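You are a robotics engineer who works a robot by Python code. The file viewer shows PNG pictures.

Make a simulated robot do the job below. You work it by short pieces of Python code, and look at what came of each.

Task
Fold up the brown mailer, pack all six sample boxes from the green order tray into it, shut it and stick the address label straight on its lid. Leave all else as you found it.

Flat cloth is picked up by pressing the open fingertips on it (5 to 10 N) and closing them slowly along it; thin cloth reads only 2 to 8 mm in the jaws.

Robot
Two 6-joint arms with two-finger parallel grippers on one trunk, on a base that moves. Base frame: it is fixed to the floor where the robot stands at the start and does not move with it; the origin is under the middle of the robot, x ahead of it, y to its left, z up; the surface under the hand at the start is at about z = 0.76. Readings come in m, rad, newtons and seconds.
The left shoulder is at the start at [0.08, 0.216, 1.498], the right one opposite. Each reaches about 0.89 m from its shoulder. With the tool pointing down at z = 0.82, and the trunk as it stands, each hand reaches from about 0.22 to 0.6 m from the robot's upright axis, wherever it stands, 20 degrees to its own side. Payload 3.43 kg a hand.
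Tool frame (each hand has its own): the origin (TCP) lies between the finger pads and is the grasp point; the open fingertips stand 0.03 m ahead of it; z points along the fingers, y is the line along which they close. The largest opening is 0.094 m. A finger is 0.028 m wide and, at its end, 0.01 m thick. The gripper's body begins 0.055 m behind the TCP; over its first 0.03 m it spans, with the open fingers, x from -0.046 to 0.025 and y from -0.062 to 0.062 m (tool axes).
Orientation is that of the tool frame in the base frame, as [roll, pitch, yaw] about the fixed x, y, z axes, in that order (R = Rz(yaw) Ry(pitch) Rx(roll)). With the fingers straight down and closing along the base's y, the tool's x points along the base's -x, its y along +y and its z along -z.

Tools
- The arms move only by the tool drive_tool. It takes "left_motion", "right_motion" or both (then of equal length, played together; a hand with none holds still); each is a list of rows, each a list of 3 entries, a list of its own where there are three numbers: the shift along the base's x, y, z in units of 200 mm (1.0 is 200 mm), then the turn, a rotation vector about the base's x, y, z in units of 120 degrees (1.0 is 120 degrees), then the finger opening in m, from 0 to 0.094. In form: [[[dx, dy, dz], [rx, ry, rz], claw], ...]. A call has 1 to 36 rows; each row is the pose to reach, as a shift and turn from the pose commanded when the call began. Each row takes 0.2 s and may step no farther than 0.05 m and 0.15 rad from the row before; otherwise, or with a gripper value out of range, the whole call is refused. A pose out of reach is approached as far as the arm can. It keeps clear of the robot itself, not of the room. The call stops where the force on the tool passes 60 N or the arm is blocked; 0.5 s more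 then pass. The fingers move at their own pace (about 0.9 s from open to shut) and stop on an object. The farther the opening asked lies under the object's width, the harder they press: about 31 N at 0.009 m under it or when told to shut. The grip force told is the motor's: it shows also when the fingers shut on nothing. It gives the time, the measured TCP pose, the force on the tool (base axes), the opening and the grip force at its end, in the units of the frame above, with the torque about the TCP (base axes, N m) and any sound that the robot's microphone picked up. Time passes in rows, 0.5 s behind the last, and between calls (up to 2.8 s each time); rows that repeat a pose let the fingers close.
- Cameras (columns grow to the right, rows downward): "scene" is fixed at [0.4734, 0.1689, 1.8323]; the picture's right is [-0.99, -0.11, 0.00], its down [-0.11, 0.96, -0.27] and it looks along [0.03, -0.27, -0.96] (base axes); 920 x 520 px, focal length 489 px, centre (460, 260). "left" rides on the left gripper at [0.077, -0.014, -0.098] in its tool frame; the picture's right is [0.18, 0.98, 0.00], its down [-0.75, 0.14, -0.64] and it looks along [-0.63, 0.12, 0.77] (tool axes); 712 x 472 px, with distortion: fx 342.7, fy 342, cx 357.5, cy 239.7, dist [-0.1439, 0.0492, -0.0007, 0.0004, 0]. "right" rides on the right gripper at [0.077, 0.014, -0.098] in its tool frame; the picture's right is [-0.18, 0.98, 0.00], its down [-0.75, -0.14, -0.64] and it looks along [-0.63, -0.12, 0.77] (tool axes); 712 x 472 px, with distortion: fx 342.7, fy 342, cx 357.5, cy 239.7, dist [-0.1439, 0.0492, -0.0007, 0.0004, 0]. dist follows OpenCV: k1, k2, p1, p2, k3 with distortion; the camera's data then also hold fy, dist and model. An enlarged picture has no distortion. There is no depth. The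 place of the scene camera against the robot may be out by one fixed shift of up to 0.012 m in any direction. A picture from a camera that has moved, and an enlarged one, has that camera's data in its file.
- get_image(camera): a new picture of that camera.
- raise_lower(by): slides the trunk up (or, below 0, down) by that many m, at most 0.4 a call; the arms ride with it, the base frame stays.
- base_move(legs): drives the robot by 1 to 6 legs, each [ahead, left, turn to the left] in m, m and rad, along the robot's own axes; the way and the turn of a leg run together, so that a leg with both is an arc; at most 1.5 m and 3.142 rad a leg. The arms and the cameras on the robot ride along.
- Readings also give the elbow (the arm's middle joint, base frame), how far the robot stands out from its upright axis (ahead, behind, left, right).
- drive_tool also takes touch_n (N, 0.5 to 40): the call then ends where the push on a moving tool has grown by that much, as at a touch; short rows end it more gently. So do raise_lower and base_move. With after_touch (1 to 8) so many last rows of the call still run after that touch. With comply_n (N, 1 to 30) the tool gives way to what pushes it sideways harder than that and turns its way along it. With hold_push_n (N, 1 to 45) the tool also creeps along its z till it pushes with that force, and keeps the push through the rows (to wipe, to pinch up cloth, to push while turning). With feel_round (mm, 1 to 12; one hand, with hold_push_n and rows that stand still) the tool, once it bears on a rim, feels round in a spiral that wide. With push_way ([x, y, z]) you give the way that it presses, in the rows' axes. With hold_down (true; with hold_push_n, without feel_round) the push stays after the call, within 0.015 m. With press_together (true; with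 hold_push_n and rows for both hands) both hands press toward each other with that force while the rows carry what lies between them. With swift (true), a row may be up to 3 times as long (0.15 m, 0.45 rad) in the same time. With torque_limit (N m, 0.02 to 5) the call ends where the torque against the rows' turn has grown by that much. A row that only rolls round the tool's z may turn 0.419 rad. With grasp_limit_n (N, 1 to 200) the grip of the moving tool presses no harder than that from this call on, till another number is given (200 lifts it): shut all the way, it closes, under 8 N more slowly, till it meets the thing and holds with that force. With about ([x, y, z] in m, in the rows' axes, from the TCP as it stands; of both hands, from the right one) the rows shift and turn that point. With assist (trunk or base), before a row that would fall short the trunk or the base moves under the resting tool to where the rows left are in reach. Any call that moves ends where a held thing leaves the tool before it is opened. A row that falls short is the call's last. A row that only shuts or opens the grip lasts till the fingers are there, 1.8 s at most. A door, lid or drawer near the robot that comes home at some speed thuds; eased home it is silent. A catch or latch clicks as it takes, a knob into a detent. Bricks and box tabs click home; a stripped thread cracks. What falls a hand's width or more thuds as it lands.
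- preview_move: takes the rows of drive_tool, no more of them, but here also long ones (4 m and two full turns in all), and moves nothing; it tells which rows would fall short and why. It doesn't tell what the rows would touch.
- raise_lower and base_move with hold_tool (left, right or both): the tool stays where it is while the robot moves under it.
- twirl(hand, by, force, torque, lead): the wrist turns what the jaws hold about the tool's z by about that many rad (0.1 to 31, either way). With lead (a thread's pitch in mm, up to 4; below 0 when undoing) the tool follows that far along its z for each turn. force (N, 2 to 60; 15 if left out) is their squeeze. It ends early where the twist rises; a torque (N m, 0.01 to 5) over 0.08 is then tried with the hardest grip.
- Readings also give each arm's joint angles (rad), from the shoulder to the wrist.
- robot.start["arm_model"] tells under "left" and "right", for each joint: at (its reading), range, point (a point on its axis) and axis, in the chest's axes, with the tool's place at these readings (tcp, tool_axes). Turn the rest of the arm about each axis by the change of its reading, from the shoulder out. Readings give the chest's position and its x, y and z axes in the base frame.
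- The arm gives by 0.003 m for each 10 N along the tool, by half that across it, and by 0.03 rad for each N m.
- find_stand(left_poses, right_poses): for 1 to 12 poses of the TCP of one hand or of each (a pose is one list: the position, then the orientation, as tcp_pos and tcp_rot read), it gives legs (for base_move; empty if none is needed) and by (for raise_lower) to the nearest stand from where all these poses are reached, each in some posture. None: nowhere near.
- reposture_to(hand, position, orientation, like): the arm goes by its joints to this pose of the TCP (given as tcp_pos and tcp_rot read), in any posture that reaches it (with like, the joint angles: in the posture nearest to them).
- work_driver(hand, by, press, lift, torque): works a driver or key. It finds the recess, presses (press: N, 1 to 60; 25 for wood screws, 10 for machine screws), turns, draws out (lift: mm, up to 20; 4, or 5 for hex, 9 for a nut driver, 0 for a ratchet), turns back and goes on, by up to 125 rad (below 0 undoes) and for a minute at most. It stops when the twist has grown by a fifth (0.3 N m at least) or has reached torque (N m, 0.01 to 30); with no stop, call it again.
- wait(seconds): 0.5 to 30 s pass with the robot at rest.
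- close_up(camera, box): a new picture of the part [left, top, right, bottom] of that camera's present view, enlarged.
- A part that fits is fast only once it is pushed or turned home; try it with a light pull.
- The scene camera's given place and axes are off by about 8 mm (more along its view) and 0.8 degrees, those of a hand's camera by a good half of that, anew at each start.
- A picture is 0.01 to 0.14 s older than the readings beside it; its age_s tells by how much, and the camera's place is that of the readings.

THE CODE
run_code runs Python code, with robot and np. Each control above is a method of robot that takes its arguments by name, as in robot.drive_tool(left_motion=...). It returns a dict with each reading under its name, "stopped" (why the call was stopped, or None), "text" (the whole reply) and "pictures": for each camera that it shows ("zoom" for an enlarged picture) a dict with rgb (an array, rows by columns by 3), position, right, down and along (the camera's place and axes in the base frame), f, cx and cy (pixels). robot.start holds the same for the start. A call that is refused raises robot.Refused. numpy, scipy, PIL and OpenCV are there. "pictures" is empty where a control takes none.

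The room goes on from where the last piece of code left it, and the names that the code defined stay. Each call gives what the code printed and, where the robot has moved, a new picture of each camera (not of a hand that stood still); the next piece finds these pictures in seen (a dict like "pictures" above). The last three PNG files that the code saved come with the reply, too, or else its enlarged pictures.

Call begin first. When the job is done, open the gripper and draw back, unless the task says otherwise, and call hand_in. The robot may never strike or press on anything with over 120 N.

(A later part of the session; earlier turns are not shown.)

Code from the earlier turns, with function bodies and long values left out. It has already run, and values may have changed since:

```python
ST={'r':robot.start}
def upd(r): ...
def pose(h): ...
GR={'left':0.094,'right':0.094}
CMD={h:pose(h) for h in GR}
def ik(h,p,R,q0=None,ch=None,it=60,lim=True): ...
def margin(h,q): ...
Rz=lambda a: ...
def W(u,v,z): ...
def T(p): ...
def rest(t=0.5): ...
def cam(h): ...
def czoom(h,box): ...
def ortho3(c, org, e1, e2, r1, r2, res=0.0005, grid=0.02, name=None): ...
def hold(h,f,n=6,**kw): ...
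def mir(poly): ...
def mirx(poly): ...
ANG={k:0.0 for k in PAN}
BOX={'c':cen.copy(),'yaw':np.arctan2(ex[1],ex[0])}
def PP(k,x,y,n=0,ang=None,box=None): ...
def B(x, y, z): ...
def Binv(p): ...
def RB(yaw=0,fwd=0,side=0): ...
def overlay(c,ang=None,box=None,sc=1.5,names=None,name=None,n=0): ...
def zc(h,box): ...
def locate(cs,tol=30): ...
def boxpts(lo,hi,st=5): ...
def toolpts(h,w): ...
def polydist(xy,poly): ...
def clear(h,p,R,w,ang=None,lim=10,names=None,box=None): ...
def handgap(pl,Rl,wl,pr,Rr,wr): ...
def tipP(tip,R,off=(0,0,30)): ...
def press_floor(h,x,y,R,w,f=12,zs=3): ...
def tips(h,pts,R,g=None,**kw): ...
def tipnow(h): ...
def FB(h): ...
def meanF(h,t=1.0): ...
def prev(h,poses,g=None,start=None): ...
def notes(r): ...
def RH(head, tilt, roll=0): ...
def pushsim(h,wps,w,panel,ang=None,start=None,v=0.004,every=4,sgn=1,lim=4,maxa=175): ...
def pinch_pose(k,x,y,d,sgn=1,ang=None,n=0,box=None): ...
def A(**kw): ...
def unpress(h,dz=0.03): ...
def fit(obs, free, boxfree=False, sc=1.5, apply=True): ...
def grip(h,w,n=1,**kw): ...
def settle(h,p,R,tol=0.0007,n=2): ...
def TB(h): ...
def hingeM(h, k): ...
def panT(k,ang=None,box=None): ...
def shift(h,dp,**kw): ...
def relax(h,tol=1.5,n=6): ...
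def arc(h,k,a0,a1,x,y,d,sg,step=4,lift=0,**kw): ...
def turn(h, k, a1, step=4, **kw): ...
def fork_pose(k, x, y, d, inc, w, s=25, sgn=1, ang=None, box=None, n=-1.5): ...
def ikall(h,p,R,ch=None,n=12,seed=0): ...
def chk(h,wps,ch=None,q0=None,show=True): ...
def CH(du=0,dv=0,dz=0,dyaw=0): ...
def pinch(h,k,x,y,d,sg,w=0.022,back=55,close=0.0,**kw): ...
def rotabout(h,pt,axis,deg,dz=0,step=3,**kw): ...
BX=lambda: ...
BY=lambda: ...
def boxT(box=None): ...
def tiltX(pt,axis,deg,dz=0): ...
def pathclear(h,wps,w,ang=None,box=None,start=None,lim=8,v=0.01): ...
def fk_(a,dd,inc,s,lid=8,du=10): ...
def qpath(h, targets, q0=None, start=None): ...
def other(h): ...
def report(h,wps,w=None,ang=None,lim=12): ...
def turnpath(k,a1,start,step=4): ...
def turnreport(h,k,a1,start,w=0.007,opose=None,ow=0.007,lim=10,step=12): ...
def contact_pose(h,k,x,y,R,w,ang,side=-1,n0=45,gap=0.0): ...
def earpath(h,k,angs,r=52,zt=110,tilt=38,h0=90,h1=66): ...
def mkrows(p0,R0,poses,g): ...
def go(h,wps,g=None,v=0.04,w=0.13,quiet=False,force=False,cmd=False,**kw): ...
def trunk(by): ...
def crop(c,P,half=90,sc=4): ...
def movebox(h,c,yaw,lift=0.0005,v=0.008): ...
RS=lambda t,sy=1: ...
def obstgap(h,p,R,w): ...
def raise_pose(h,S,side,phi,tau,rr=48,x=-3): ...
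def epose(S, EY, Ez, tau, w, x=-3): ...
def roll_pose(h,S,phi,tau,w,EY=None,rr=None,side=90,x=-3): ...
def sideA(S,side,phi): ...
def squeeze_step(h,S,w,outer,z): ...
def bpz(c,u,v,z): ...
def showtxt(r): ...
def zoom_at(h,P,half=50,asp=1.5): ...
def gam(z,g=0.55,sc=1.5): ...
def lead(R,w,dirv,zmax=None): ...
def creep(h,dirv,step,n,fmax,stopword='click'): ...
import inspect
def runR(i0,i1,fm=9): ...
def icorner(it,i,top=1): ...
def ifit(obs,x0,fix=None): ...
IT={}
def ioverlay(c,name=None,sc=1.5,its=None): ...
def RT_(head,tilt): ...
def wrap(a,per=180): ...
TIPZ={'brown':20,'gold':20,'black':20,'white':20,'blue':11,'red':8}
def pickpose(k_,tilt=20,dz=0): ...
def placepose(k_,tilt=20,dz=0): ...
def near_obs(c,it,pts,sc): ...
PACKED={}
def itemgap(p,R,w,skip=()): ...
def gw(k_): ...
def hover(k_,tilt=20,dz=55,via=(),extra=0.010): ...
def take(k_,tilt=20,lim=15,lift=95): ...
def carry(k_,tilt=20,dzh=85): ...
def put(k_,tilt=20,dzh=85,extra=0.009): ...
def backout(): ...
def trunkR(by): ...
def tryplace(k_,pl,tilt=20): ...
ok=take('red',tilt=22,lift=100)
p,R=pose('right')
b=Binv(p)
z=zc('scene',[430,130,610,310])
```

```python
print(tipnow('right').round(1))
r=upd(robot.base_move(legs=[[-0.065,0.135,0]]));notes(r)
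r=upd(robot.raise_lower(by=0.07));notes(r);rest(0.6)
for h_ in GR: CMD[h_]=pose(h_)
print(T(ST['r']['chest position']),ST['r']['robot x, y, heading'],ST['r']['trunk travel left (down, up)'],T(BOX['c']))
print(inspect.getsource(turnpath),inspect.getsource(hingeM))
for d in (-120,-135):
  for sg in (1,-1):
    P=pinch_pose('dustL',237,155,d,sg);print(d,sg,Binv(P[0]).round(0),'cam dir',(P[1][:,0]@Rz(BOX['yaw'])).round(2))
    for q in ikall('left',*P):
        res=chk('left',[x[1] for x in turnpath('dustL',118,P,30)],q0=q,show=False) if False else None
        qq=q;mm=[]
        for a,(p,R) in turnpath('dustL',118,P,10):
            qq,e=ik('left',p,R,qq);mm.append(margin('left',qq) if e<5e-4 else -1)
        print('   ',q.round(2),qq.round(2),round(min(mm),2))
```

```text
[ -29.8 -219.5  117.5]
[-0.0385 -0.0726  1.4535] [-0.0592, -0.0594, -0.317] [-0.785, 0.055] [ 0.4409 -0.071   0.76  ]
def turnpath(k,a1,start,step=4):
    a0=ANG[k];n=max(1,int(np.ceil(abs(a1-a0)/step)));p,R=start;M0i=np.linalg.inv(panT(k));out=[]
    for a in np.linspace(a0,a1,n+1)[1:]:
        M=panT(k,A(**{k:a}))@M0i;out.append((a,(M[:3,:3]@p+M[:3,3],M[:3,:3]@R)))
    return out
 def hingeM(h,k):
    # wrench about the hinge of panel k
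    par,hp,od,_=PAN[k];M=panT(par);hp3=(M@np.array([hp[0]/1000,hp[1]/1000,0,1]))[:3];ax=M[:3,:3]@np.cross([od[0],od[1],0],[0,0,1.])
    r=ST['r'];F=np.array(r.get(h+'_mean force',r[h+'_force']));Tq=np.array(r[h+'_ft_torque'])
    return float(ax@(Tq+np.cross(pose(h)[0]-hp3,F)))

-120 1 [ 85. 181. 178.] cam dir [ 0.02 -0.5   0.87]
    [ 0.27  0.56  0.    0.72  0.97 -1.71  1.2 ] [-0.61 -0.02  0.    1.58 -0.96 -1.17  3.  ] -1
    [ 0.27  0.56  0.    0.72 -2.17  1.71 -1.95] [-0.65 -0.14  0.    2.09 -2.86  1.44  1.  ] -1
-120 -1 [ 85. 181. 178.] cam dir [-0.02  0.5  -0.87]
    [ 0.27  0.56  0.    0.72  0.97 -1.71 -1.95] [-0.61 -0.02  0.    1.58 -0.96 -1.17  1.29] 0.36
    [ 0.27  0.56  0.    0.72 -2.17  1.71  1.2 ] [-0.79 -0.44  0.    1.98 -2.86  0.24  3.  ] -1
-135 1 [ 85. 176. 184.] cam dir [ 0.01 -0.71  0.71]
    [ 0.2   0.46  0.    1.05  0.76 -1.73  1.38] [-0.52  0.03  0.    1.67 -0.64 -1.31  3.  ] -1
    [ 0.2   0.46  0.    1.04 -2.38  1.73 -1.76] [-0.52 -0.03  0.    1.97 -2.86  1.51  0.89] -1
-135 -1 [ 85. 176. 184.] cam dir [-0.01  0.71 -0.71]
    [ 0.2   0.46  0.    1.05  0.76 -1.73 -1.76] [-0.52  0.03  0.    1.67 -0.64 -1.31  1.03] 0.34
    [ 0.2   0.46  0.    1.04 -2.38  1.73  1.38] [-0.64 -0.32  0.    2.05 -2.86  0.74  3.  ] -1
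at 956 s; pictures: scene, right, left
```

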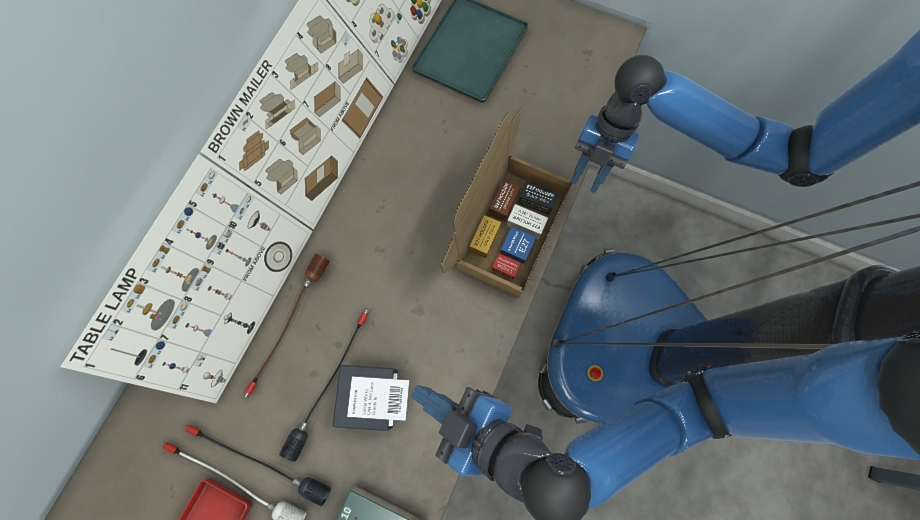

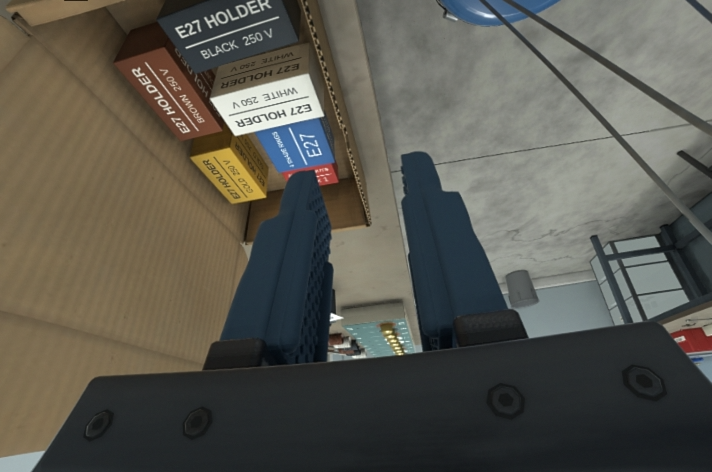

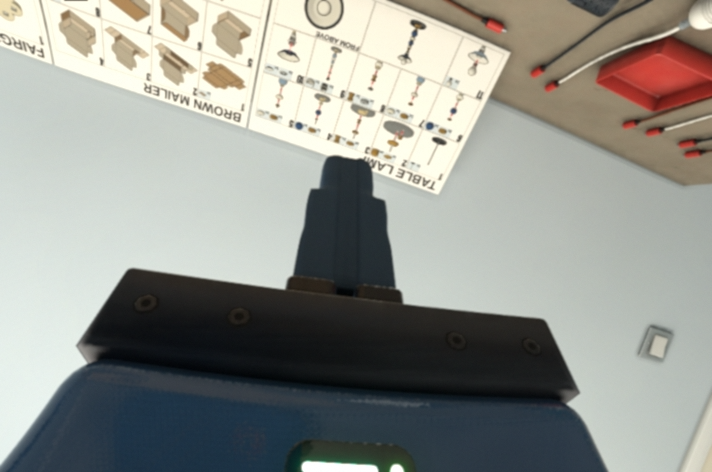

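```python
Rp=RS(20,-1)
wr=qpath('right',[(tipP(B(-10,-200,125),Rp),Rp)])+[(tipP(B(-10,-140,85),Rp),Rp)]
report('right',wr,0.0)
go('right',wr,g=0.0,quiet=True)
print(clear('right',tipP(B(-10,-140,74),Rp),Rp,0.0,lim=4))
P=pinch_pose('dustL',238,155,-135,-1)
turnreport('left','dustL',120,P,opose=(tipP(B(-10,-140,74),Rp),Rp),ow=0,step=15)
```

```text
right clear {} handgap 454 zmin 82 every row is in reach
{'f+/stripR': 3.4, 'f-/stripR': 3.4}
12 {} 269
25 {} 264
39 {} 259
52 {} 254
66 {} 244
79 {} 223
93 {} 198
106 {} 176
120 {'f-/lid': 7.4} 135
every row is in reach
at 960 s; pictures: scene, right
```

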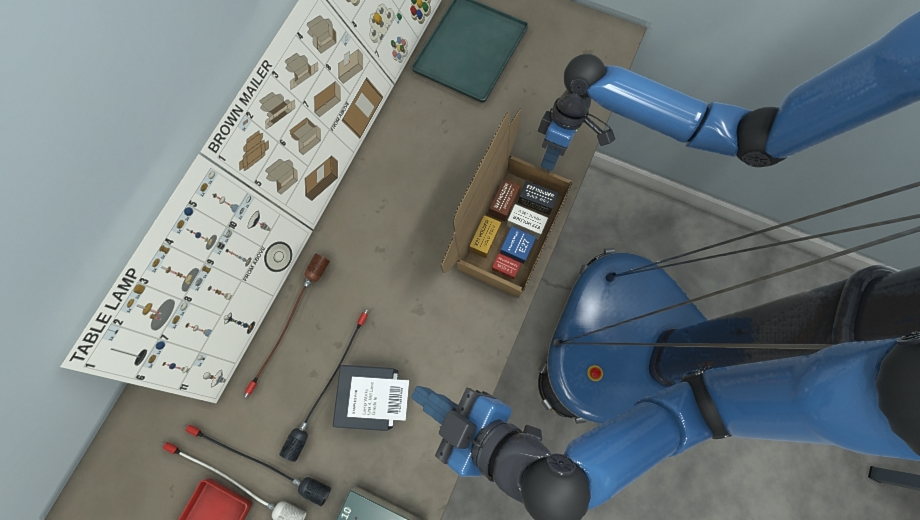

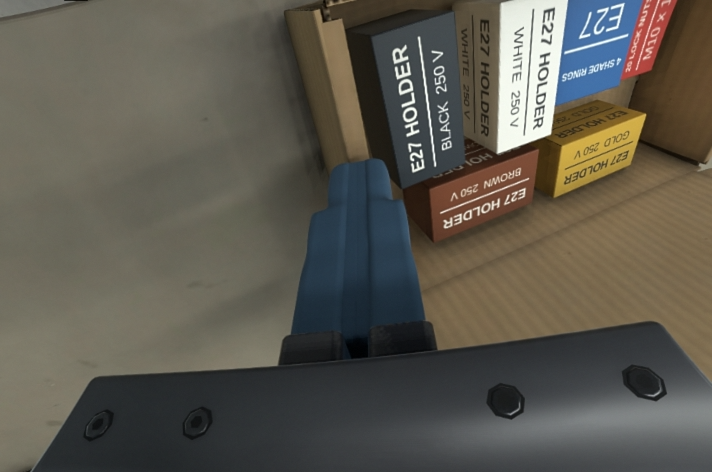

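```python
def steady(h,x,y,R,f=8):
    go(h,[(tipP(B(x,y,82),R),R)],g=0.0,quiet=True,v=0.02);settle(h,tipP(B(x,y,82),R),R)
    r=go(h,[(tipP(B(x,y,64),R),R)],v=0.002,touch_n=2.5,quiet=True)
    r=hold(h,f,n=7,hold_down=True,push_way=[0,0,-1]);notes(r);print(h,FB(h).round(1),tipnow(h).round(1))
steady('right',-10,-135,RS(3,-1))
pre=(P[0]-P[1][:,2]*0.075,P[1])
wl=qpath('left',[(pre[0],pre[1],np.array([0.3,0.46,0,1.05,0.76,-1.73,-1.76]))]);report('left',wl,0.026);print(min(obstgap('left',p,R,0.026) for p,R in wl))
```

```text
>> ["stopped in row 8 (right hand): the force on the tool changed by as much as was asked; the commanded pose now lies on the row's line, as far along as the tool got"]
right [-1.  -0.3  7. ] [ -10.  -134.3   71.3]
left clear {} handgap 295 zmin 206 every row is in reach
162.10506026177362
at 964 s; pictures: scene, right
```

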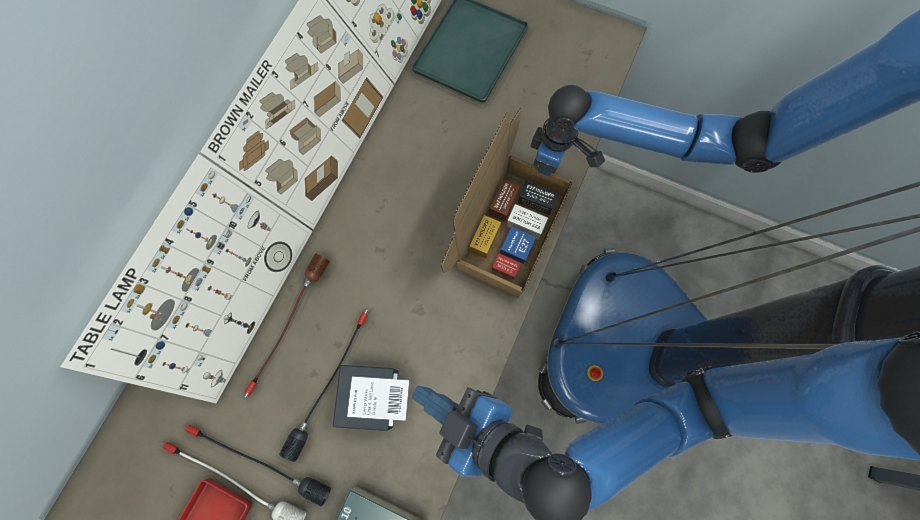

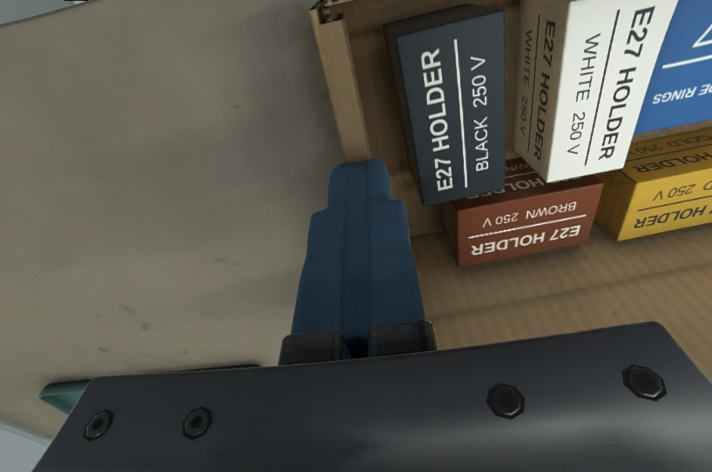

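```python
go('left',wl,g=0.026,quiet=True);settle('left',*pre);rest(0.5)
c=cam('left');overlay(c,name='o1.png');print(FB('right').round(1))
z=zc('scene',[410,180,540,300]);overlay(z,name='o2.png');
```

```text
[-1.5 -0.1  7.7]
at 970 s; pictures: scene, left, o1.png, o2.png
```

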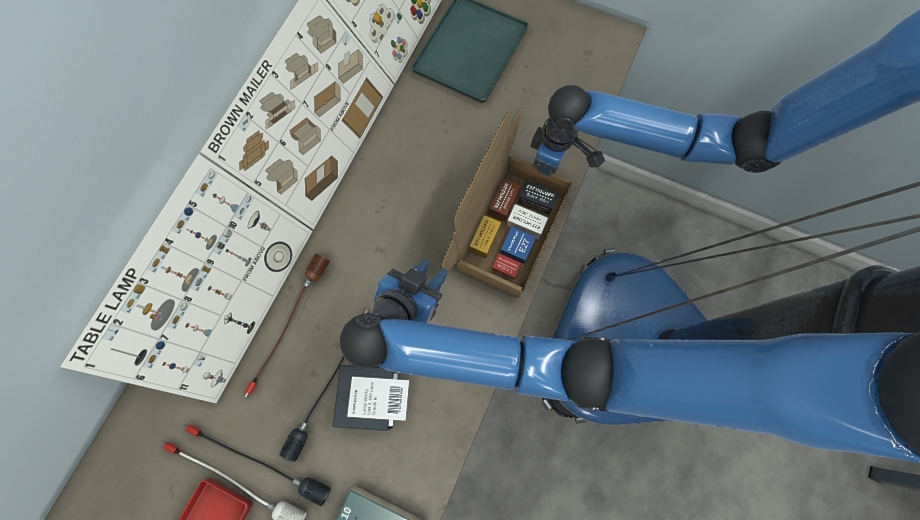

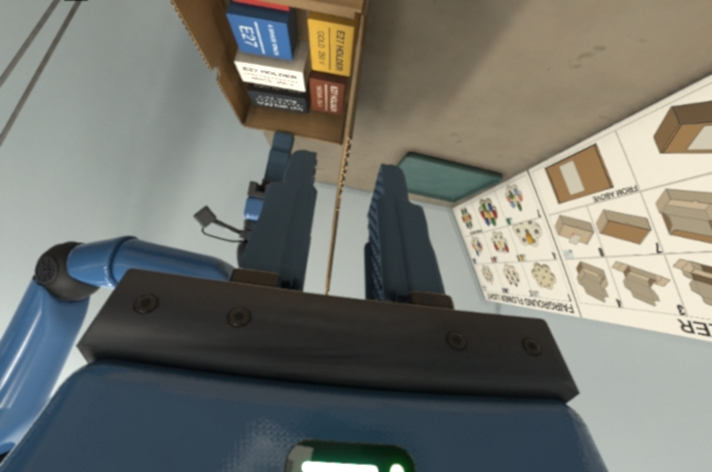

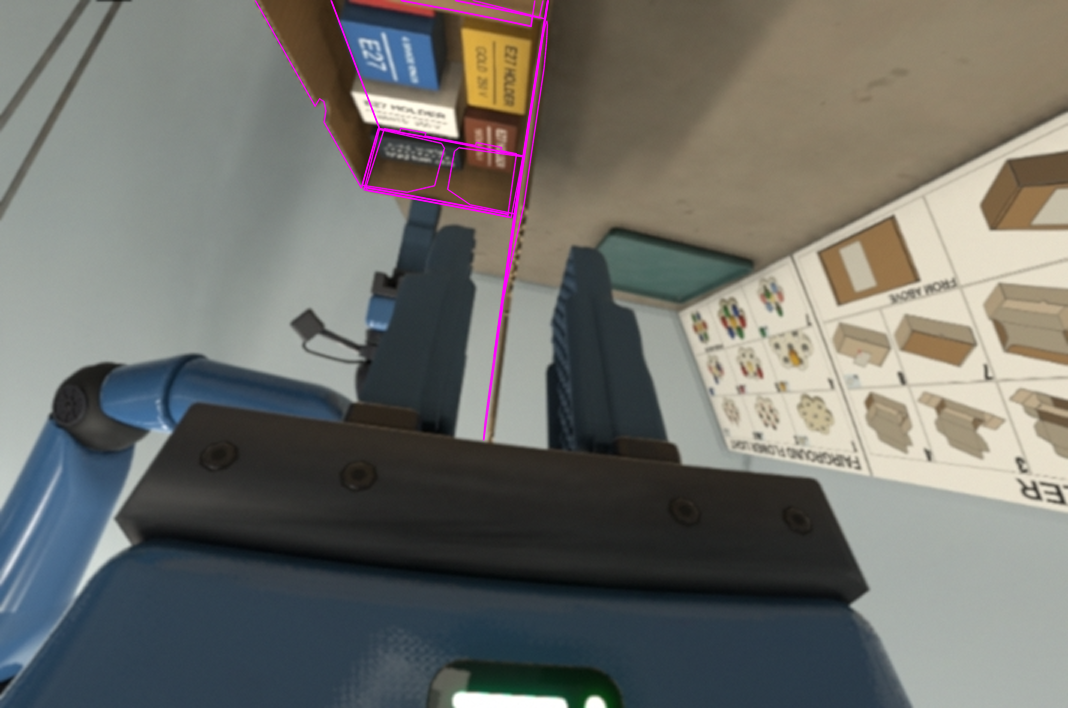

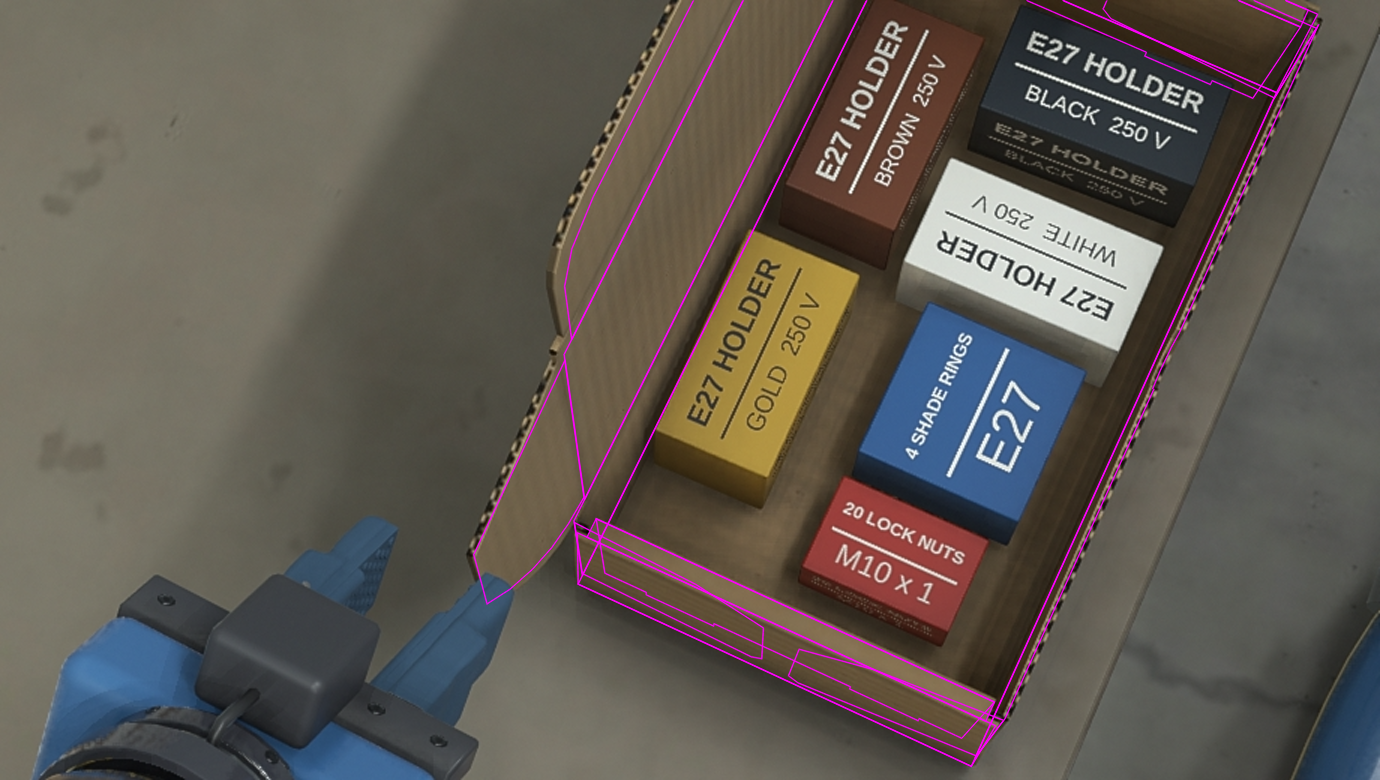

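```python
ANG['lid']=-1.0
pinch('left','dustL',238,155,-135,-1,w=0.026,back=50)
for a in (15,30,50,70,90,102,112):
    turn('left','dustL',a,v=0.012,w=0.07)
    if np.linalg.norm(FB('left'))>8: break
print(FB('right').round(1))
z=zc('scene',[420,130,600,310]);overlay(z,name='o2.png');c=cam('left');overlay(c,name='o1.png');
```

```text
pinched w 0.0065 F [ 0.4  1.7 -0.2] [ 87.4 175.5 184.2] [ 86.8 176.2 185.3]
dustL 15 F [ 0.3  3.  -0.3] T [ 0.07  0.   -0.02] M -0.07 w 0.0065
dustL 30 F [-0.1  3.2 -0.1] T [ 0.09 -0.01 -0.07] M -0.14 w 0.0065
dustL 50 F [ 1.   2.4 -0.2] T [-0.02 -0.09  0.01] M -0.12 w 0.0065
dustL 70 F [-0.   3.2  0.3] T [-0.03 -0.05  0.03] M -0.12 w 0.0065
dustL 90 F [0.2 3.  0.8] T [-0.02 -0.1   0.06] M -0.09 w 0.0065
dustL 102 F [ 0.7  2.9 -0.3] T [ 0.01 -0.08  0.05] M -0.08 w 0.0065
dustL 112 F [ 1.   3.4 -0.2] T [ 0.   -0.1   0.03] M -0.11 w 0.0065
[-0.7 -2.   7.3]
at 989 s; pictures: scene, left, o2.png, o1.png
```

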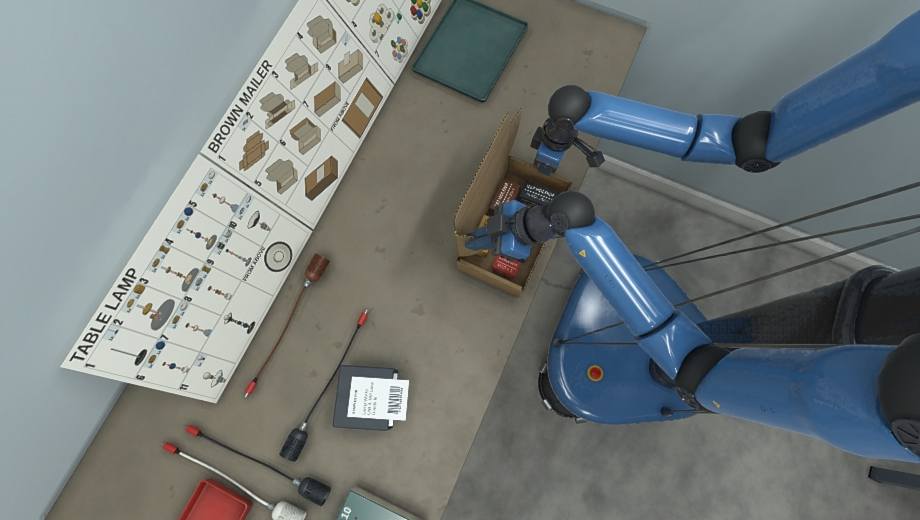

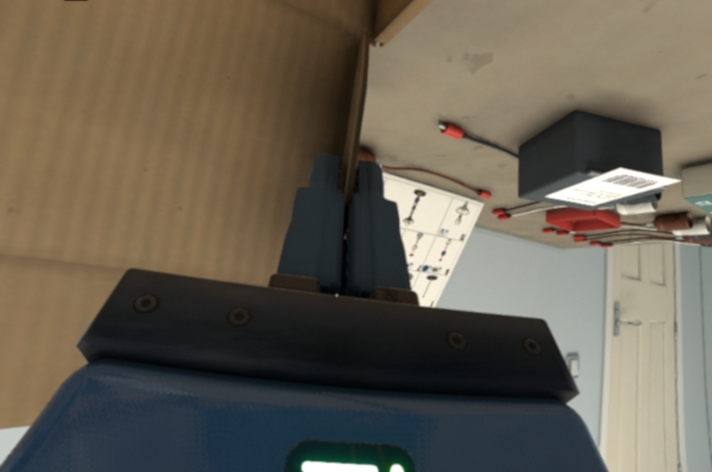

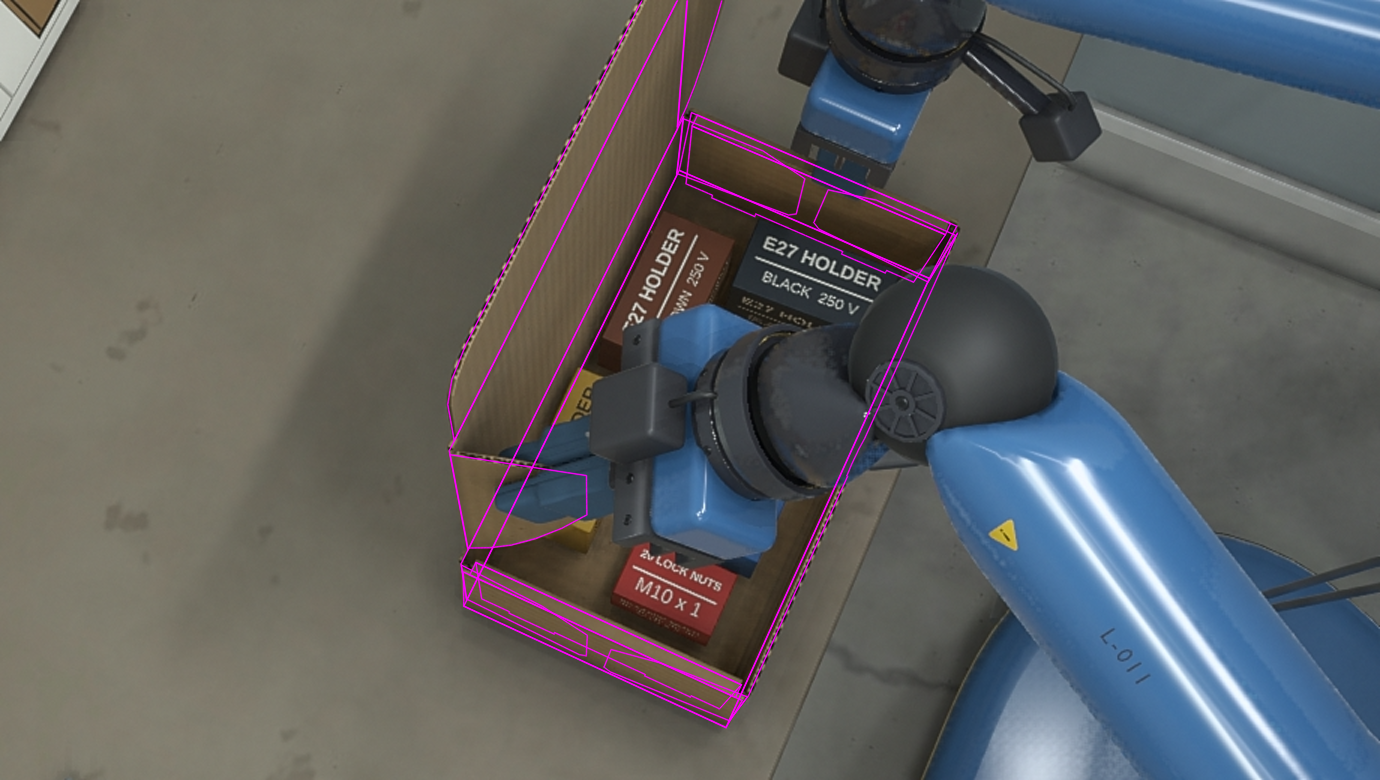

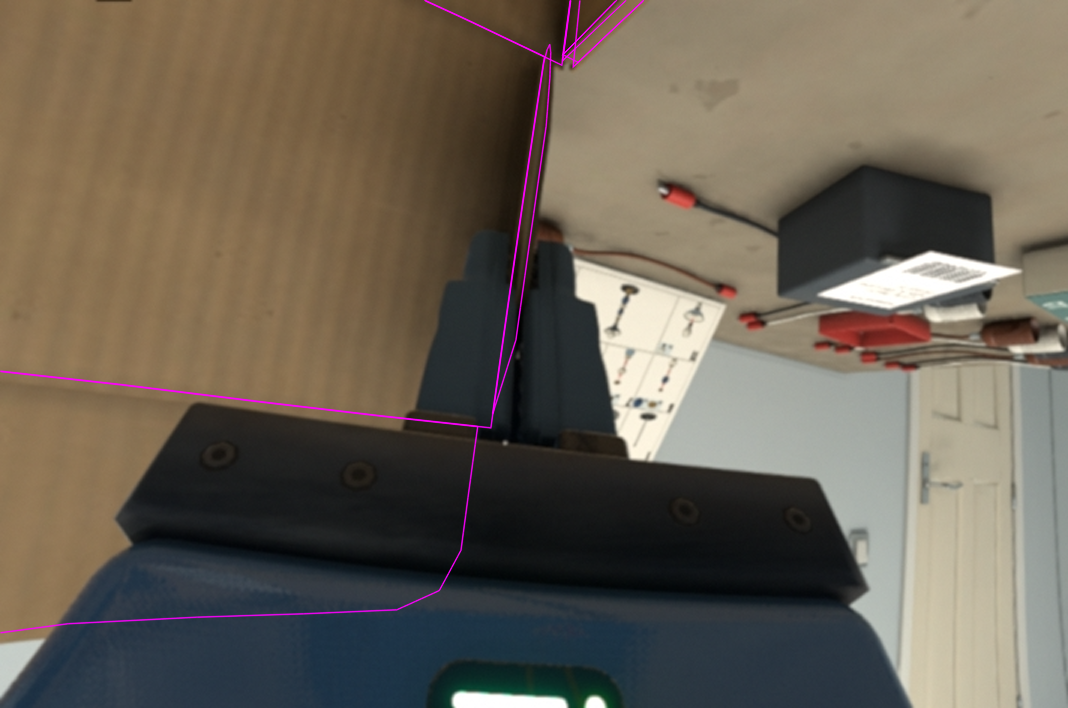

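```python
for a in (96,80): turn('left','dustL',a,v=0.012,w=0.07)
grip('left',0.03);rest(1.0);print(FB('left').round(1))
z=zc('scene',[430,205,530,285]);overlay(z,name='o2.png');c=cam('left');overlay(c,name='o1.png');
```

```text
dustL 96 F [ 1.3  3.2 -0.5] T [-0.03 -0.16  0.1 ] M -0.05 w 0.0065
dustL 80 F [ 0.9  2.2 -0.3] T [-0.04  0.03  0.09] M -0.02 w 0.0065
[-0.2 -0.1 -0.2]
at 995 s; pictures: scene, left, o2.png, o1.png
```

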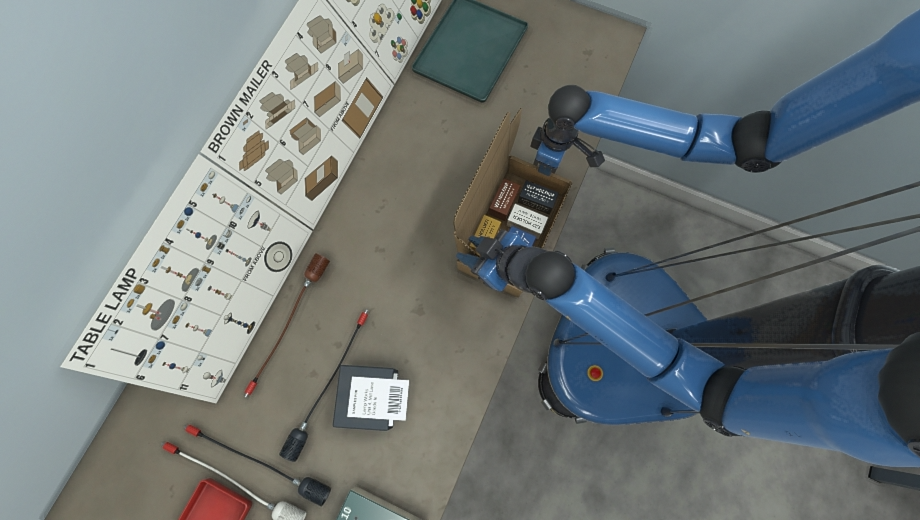

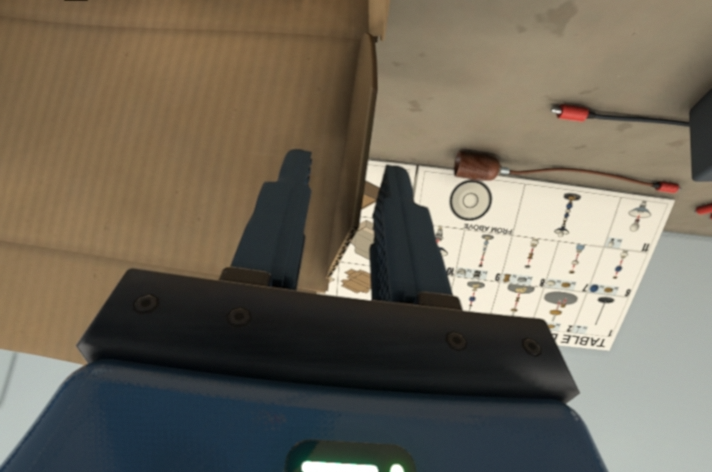

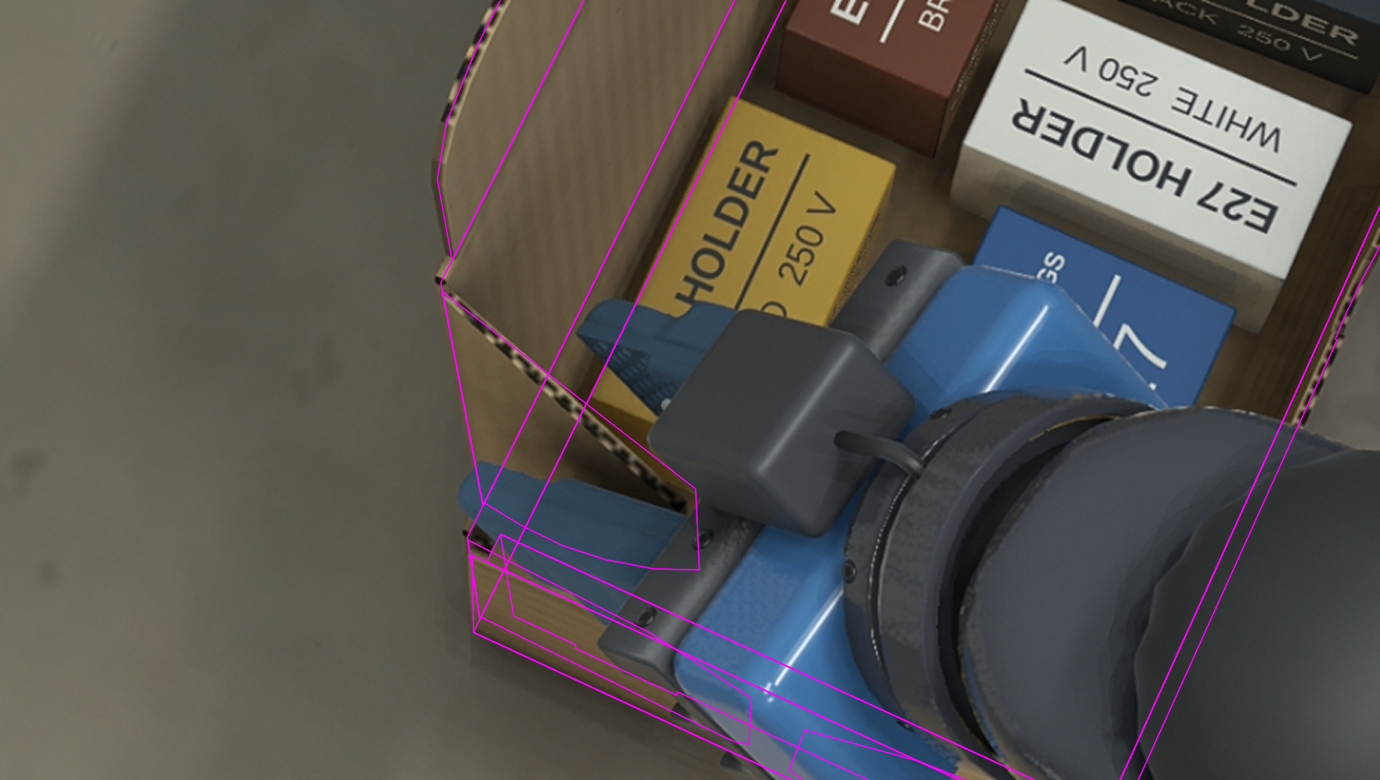

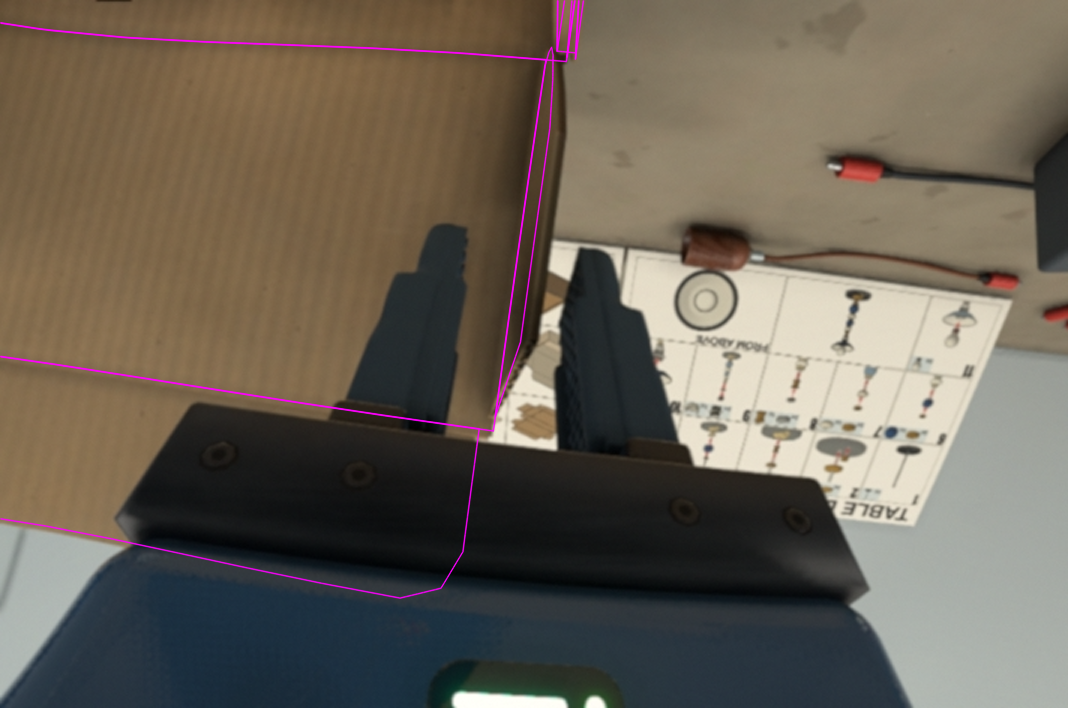

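```python
grip('left',0.0);rest(0.6)
for a in (100,112,120): turn('left','dustL',a,v=0.012,w=0.07)
rest(0.5)
for a in (100,86): turn('left','dustL',a,v=0.012,w=0.07)
grip('left',0.026);rest(0.8)
p,R=CMD['left'];go('left',[(p-R[:,2]*0.07,R)],v=0.02,quiet=True,cmd=True);rest(0.5)
ANG['dustL']=83
z=zc('scene',[430,205,530,285]);overlay(z,name='o2.png');c=cam('left');overlay(c,name='o1.png');
```

```text
dustL 100 F [-0.2 -0.7 -0.1] T [ 0.03 -0.01 -0.08] M -0.04 w 0.0063
dustL 112 F [-0.   0.9  0.2] T [ 0.07 -0.01 -0.05] M -0.09 w 0.0063
dustL 120 F [-0.6 -1.2  2.6] T [ 0.07  0.01 -0.11] M -0.07 w 0.0063
dustL 100 F [1.  0.4 2.3] T [ 0.01 -0.13 -0.07] M -0.08 w 0.0063
dustL 86 F [-0.2 -0.1  2.5] T [-0.03 -0.05  0.  ] M 0.0 w 0.0063
at 1009 s; pictures: scene, left, o2.png, o1.png
```

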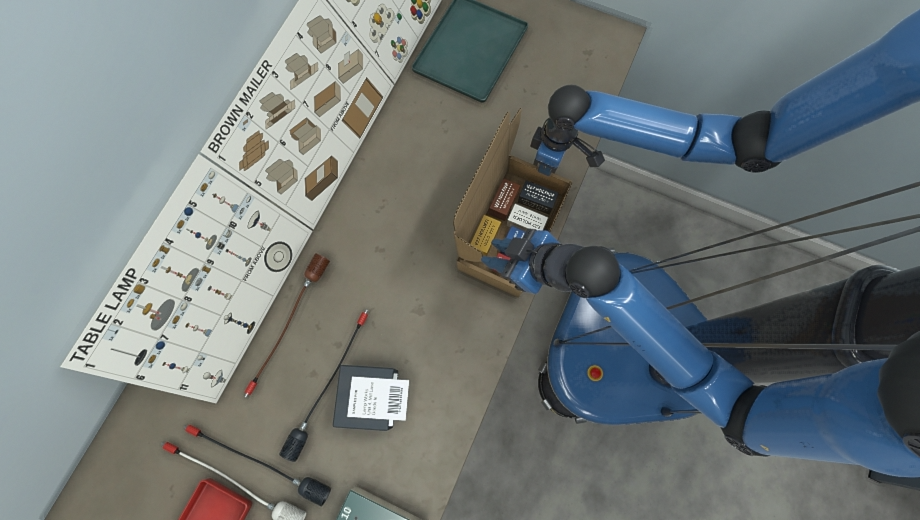

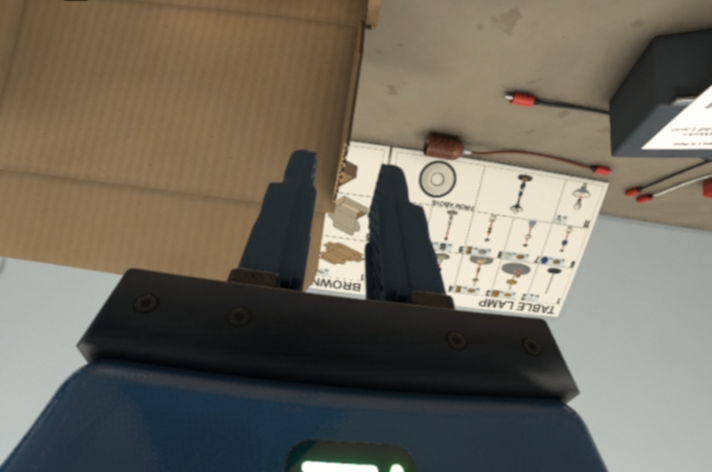

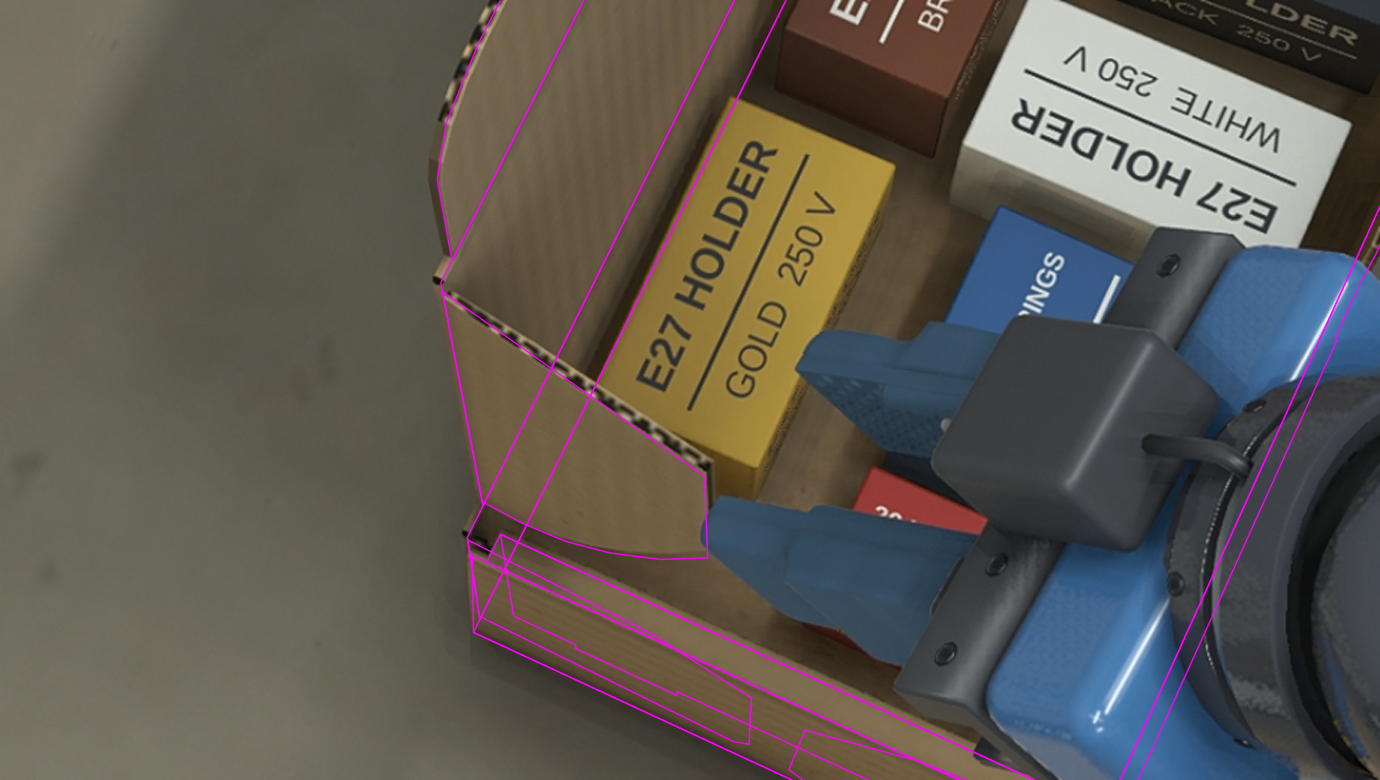

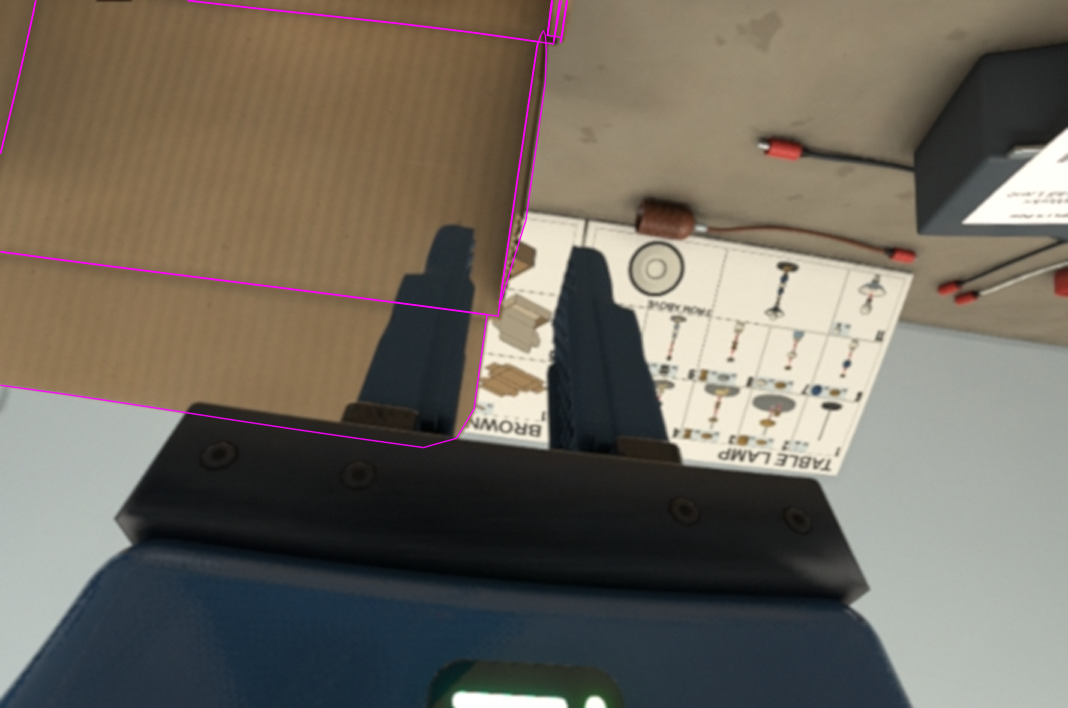

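```python
ANG['dustL']=84.5
unpress('right',0.04)
Rl=RB(0,5,-3)
wl=qpath('left',[(tipP(B(-45,140,150),RB(0,25,0)),RB(0,25,0)),(tipP(B(-42,135,90),Rl),Rl)]);report('left',wl,0.026)
P=pinch_pose('dustR',238,-155,135,1);print('cam dir',(P[1][:,0]@Rz(BOX['yaw'])).round(2))
pre=(P[0]-P[1][:,2]*0.075,P[1])
wr=qpath('right',[(tipP(B(-15,-250,150),RS(20,-1)),RS(20,-1)),(pre[0],pre[1],np.array([0.3,0.46,0,1.05,0.76,-1.73,-1.76]))]);report('right',wr,0.026)
print([q.round(2) for q in ikall('right',*P)])
```

```text
left clear {} handgap 179 zmin 88 every row is in reach
cam dir [-0.04 -0.71 -0.71]
right clear {} handgap 206 zmin 110 every row is in reach
[array([ 0.22,  0.44,  0.  ,  1.09,  0.76, -1.73, -1.71]), array([ 0.22,  0.44,  0.  ,  1.09, -2.38,  1.73,  1.43])]
at 1010 s; pictures: scene, right
```

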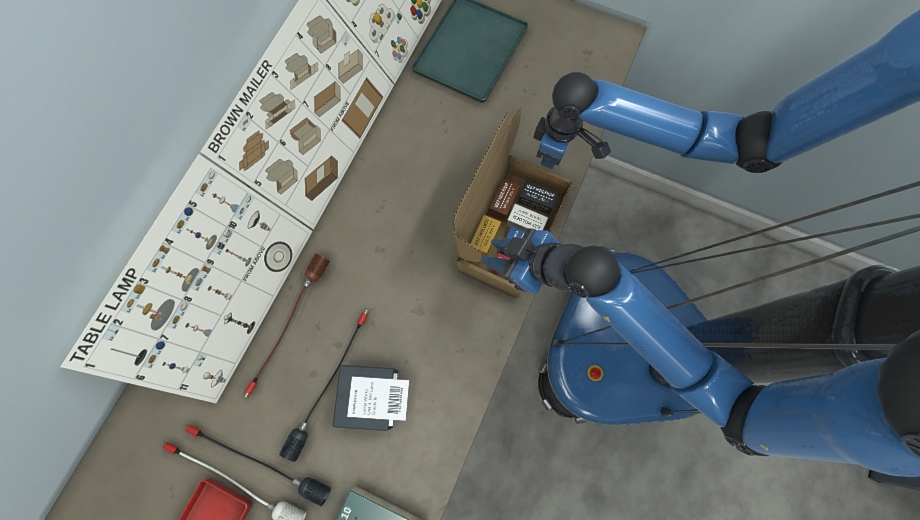

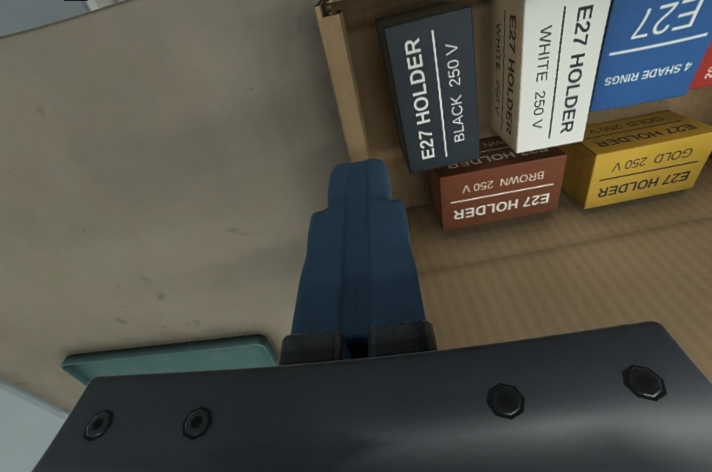

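```python
go('left',wl,g=0.0,quiet=True)
steady('left',-42,135,Rl)
go('right',wr,g=0.026,quiet=True);settle('right',*pre);rest(0.5)
turnreport('right','dustR',120,P,ow=0,step=20)
c=cam('right');overlay(c,name='o1.png');print(FB('left').round(1))
```

```text
>> ["stopped in row 8 (left hand): the force on the tool changed by as much as was asked; the commanded pose now lies on the row's line, as far along as the tool got"]
left [-0.9 -0.   6.8] [-43.  133.5  73.7]
20 {} 245
40 {} 238
60 {} 215
80 {} 186
100 {} 148
120 {'f+/lid': 7.4} 88
every row is in reach
[-0.4  0.3  7.3]
at 1025 s; pictures: scene, right, left, o1.png
```

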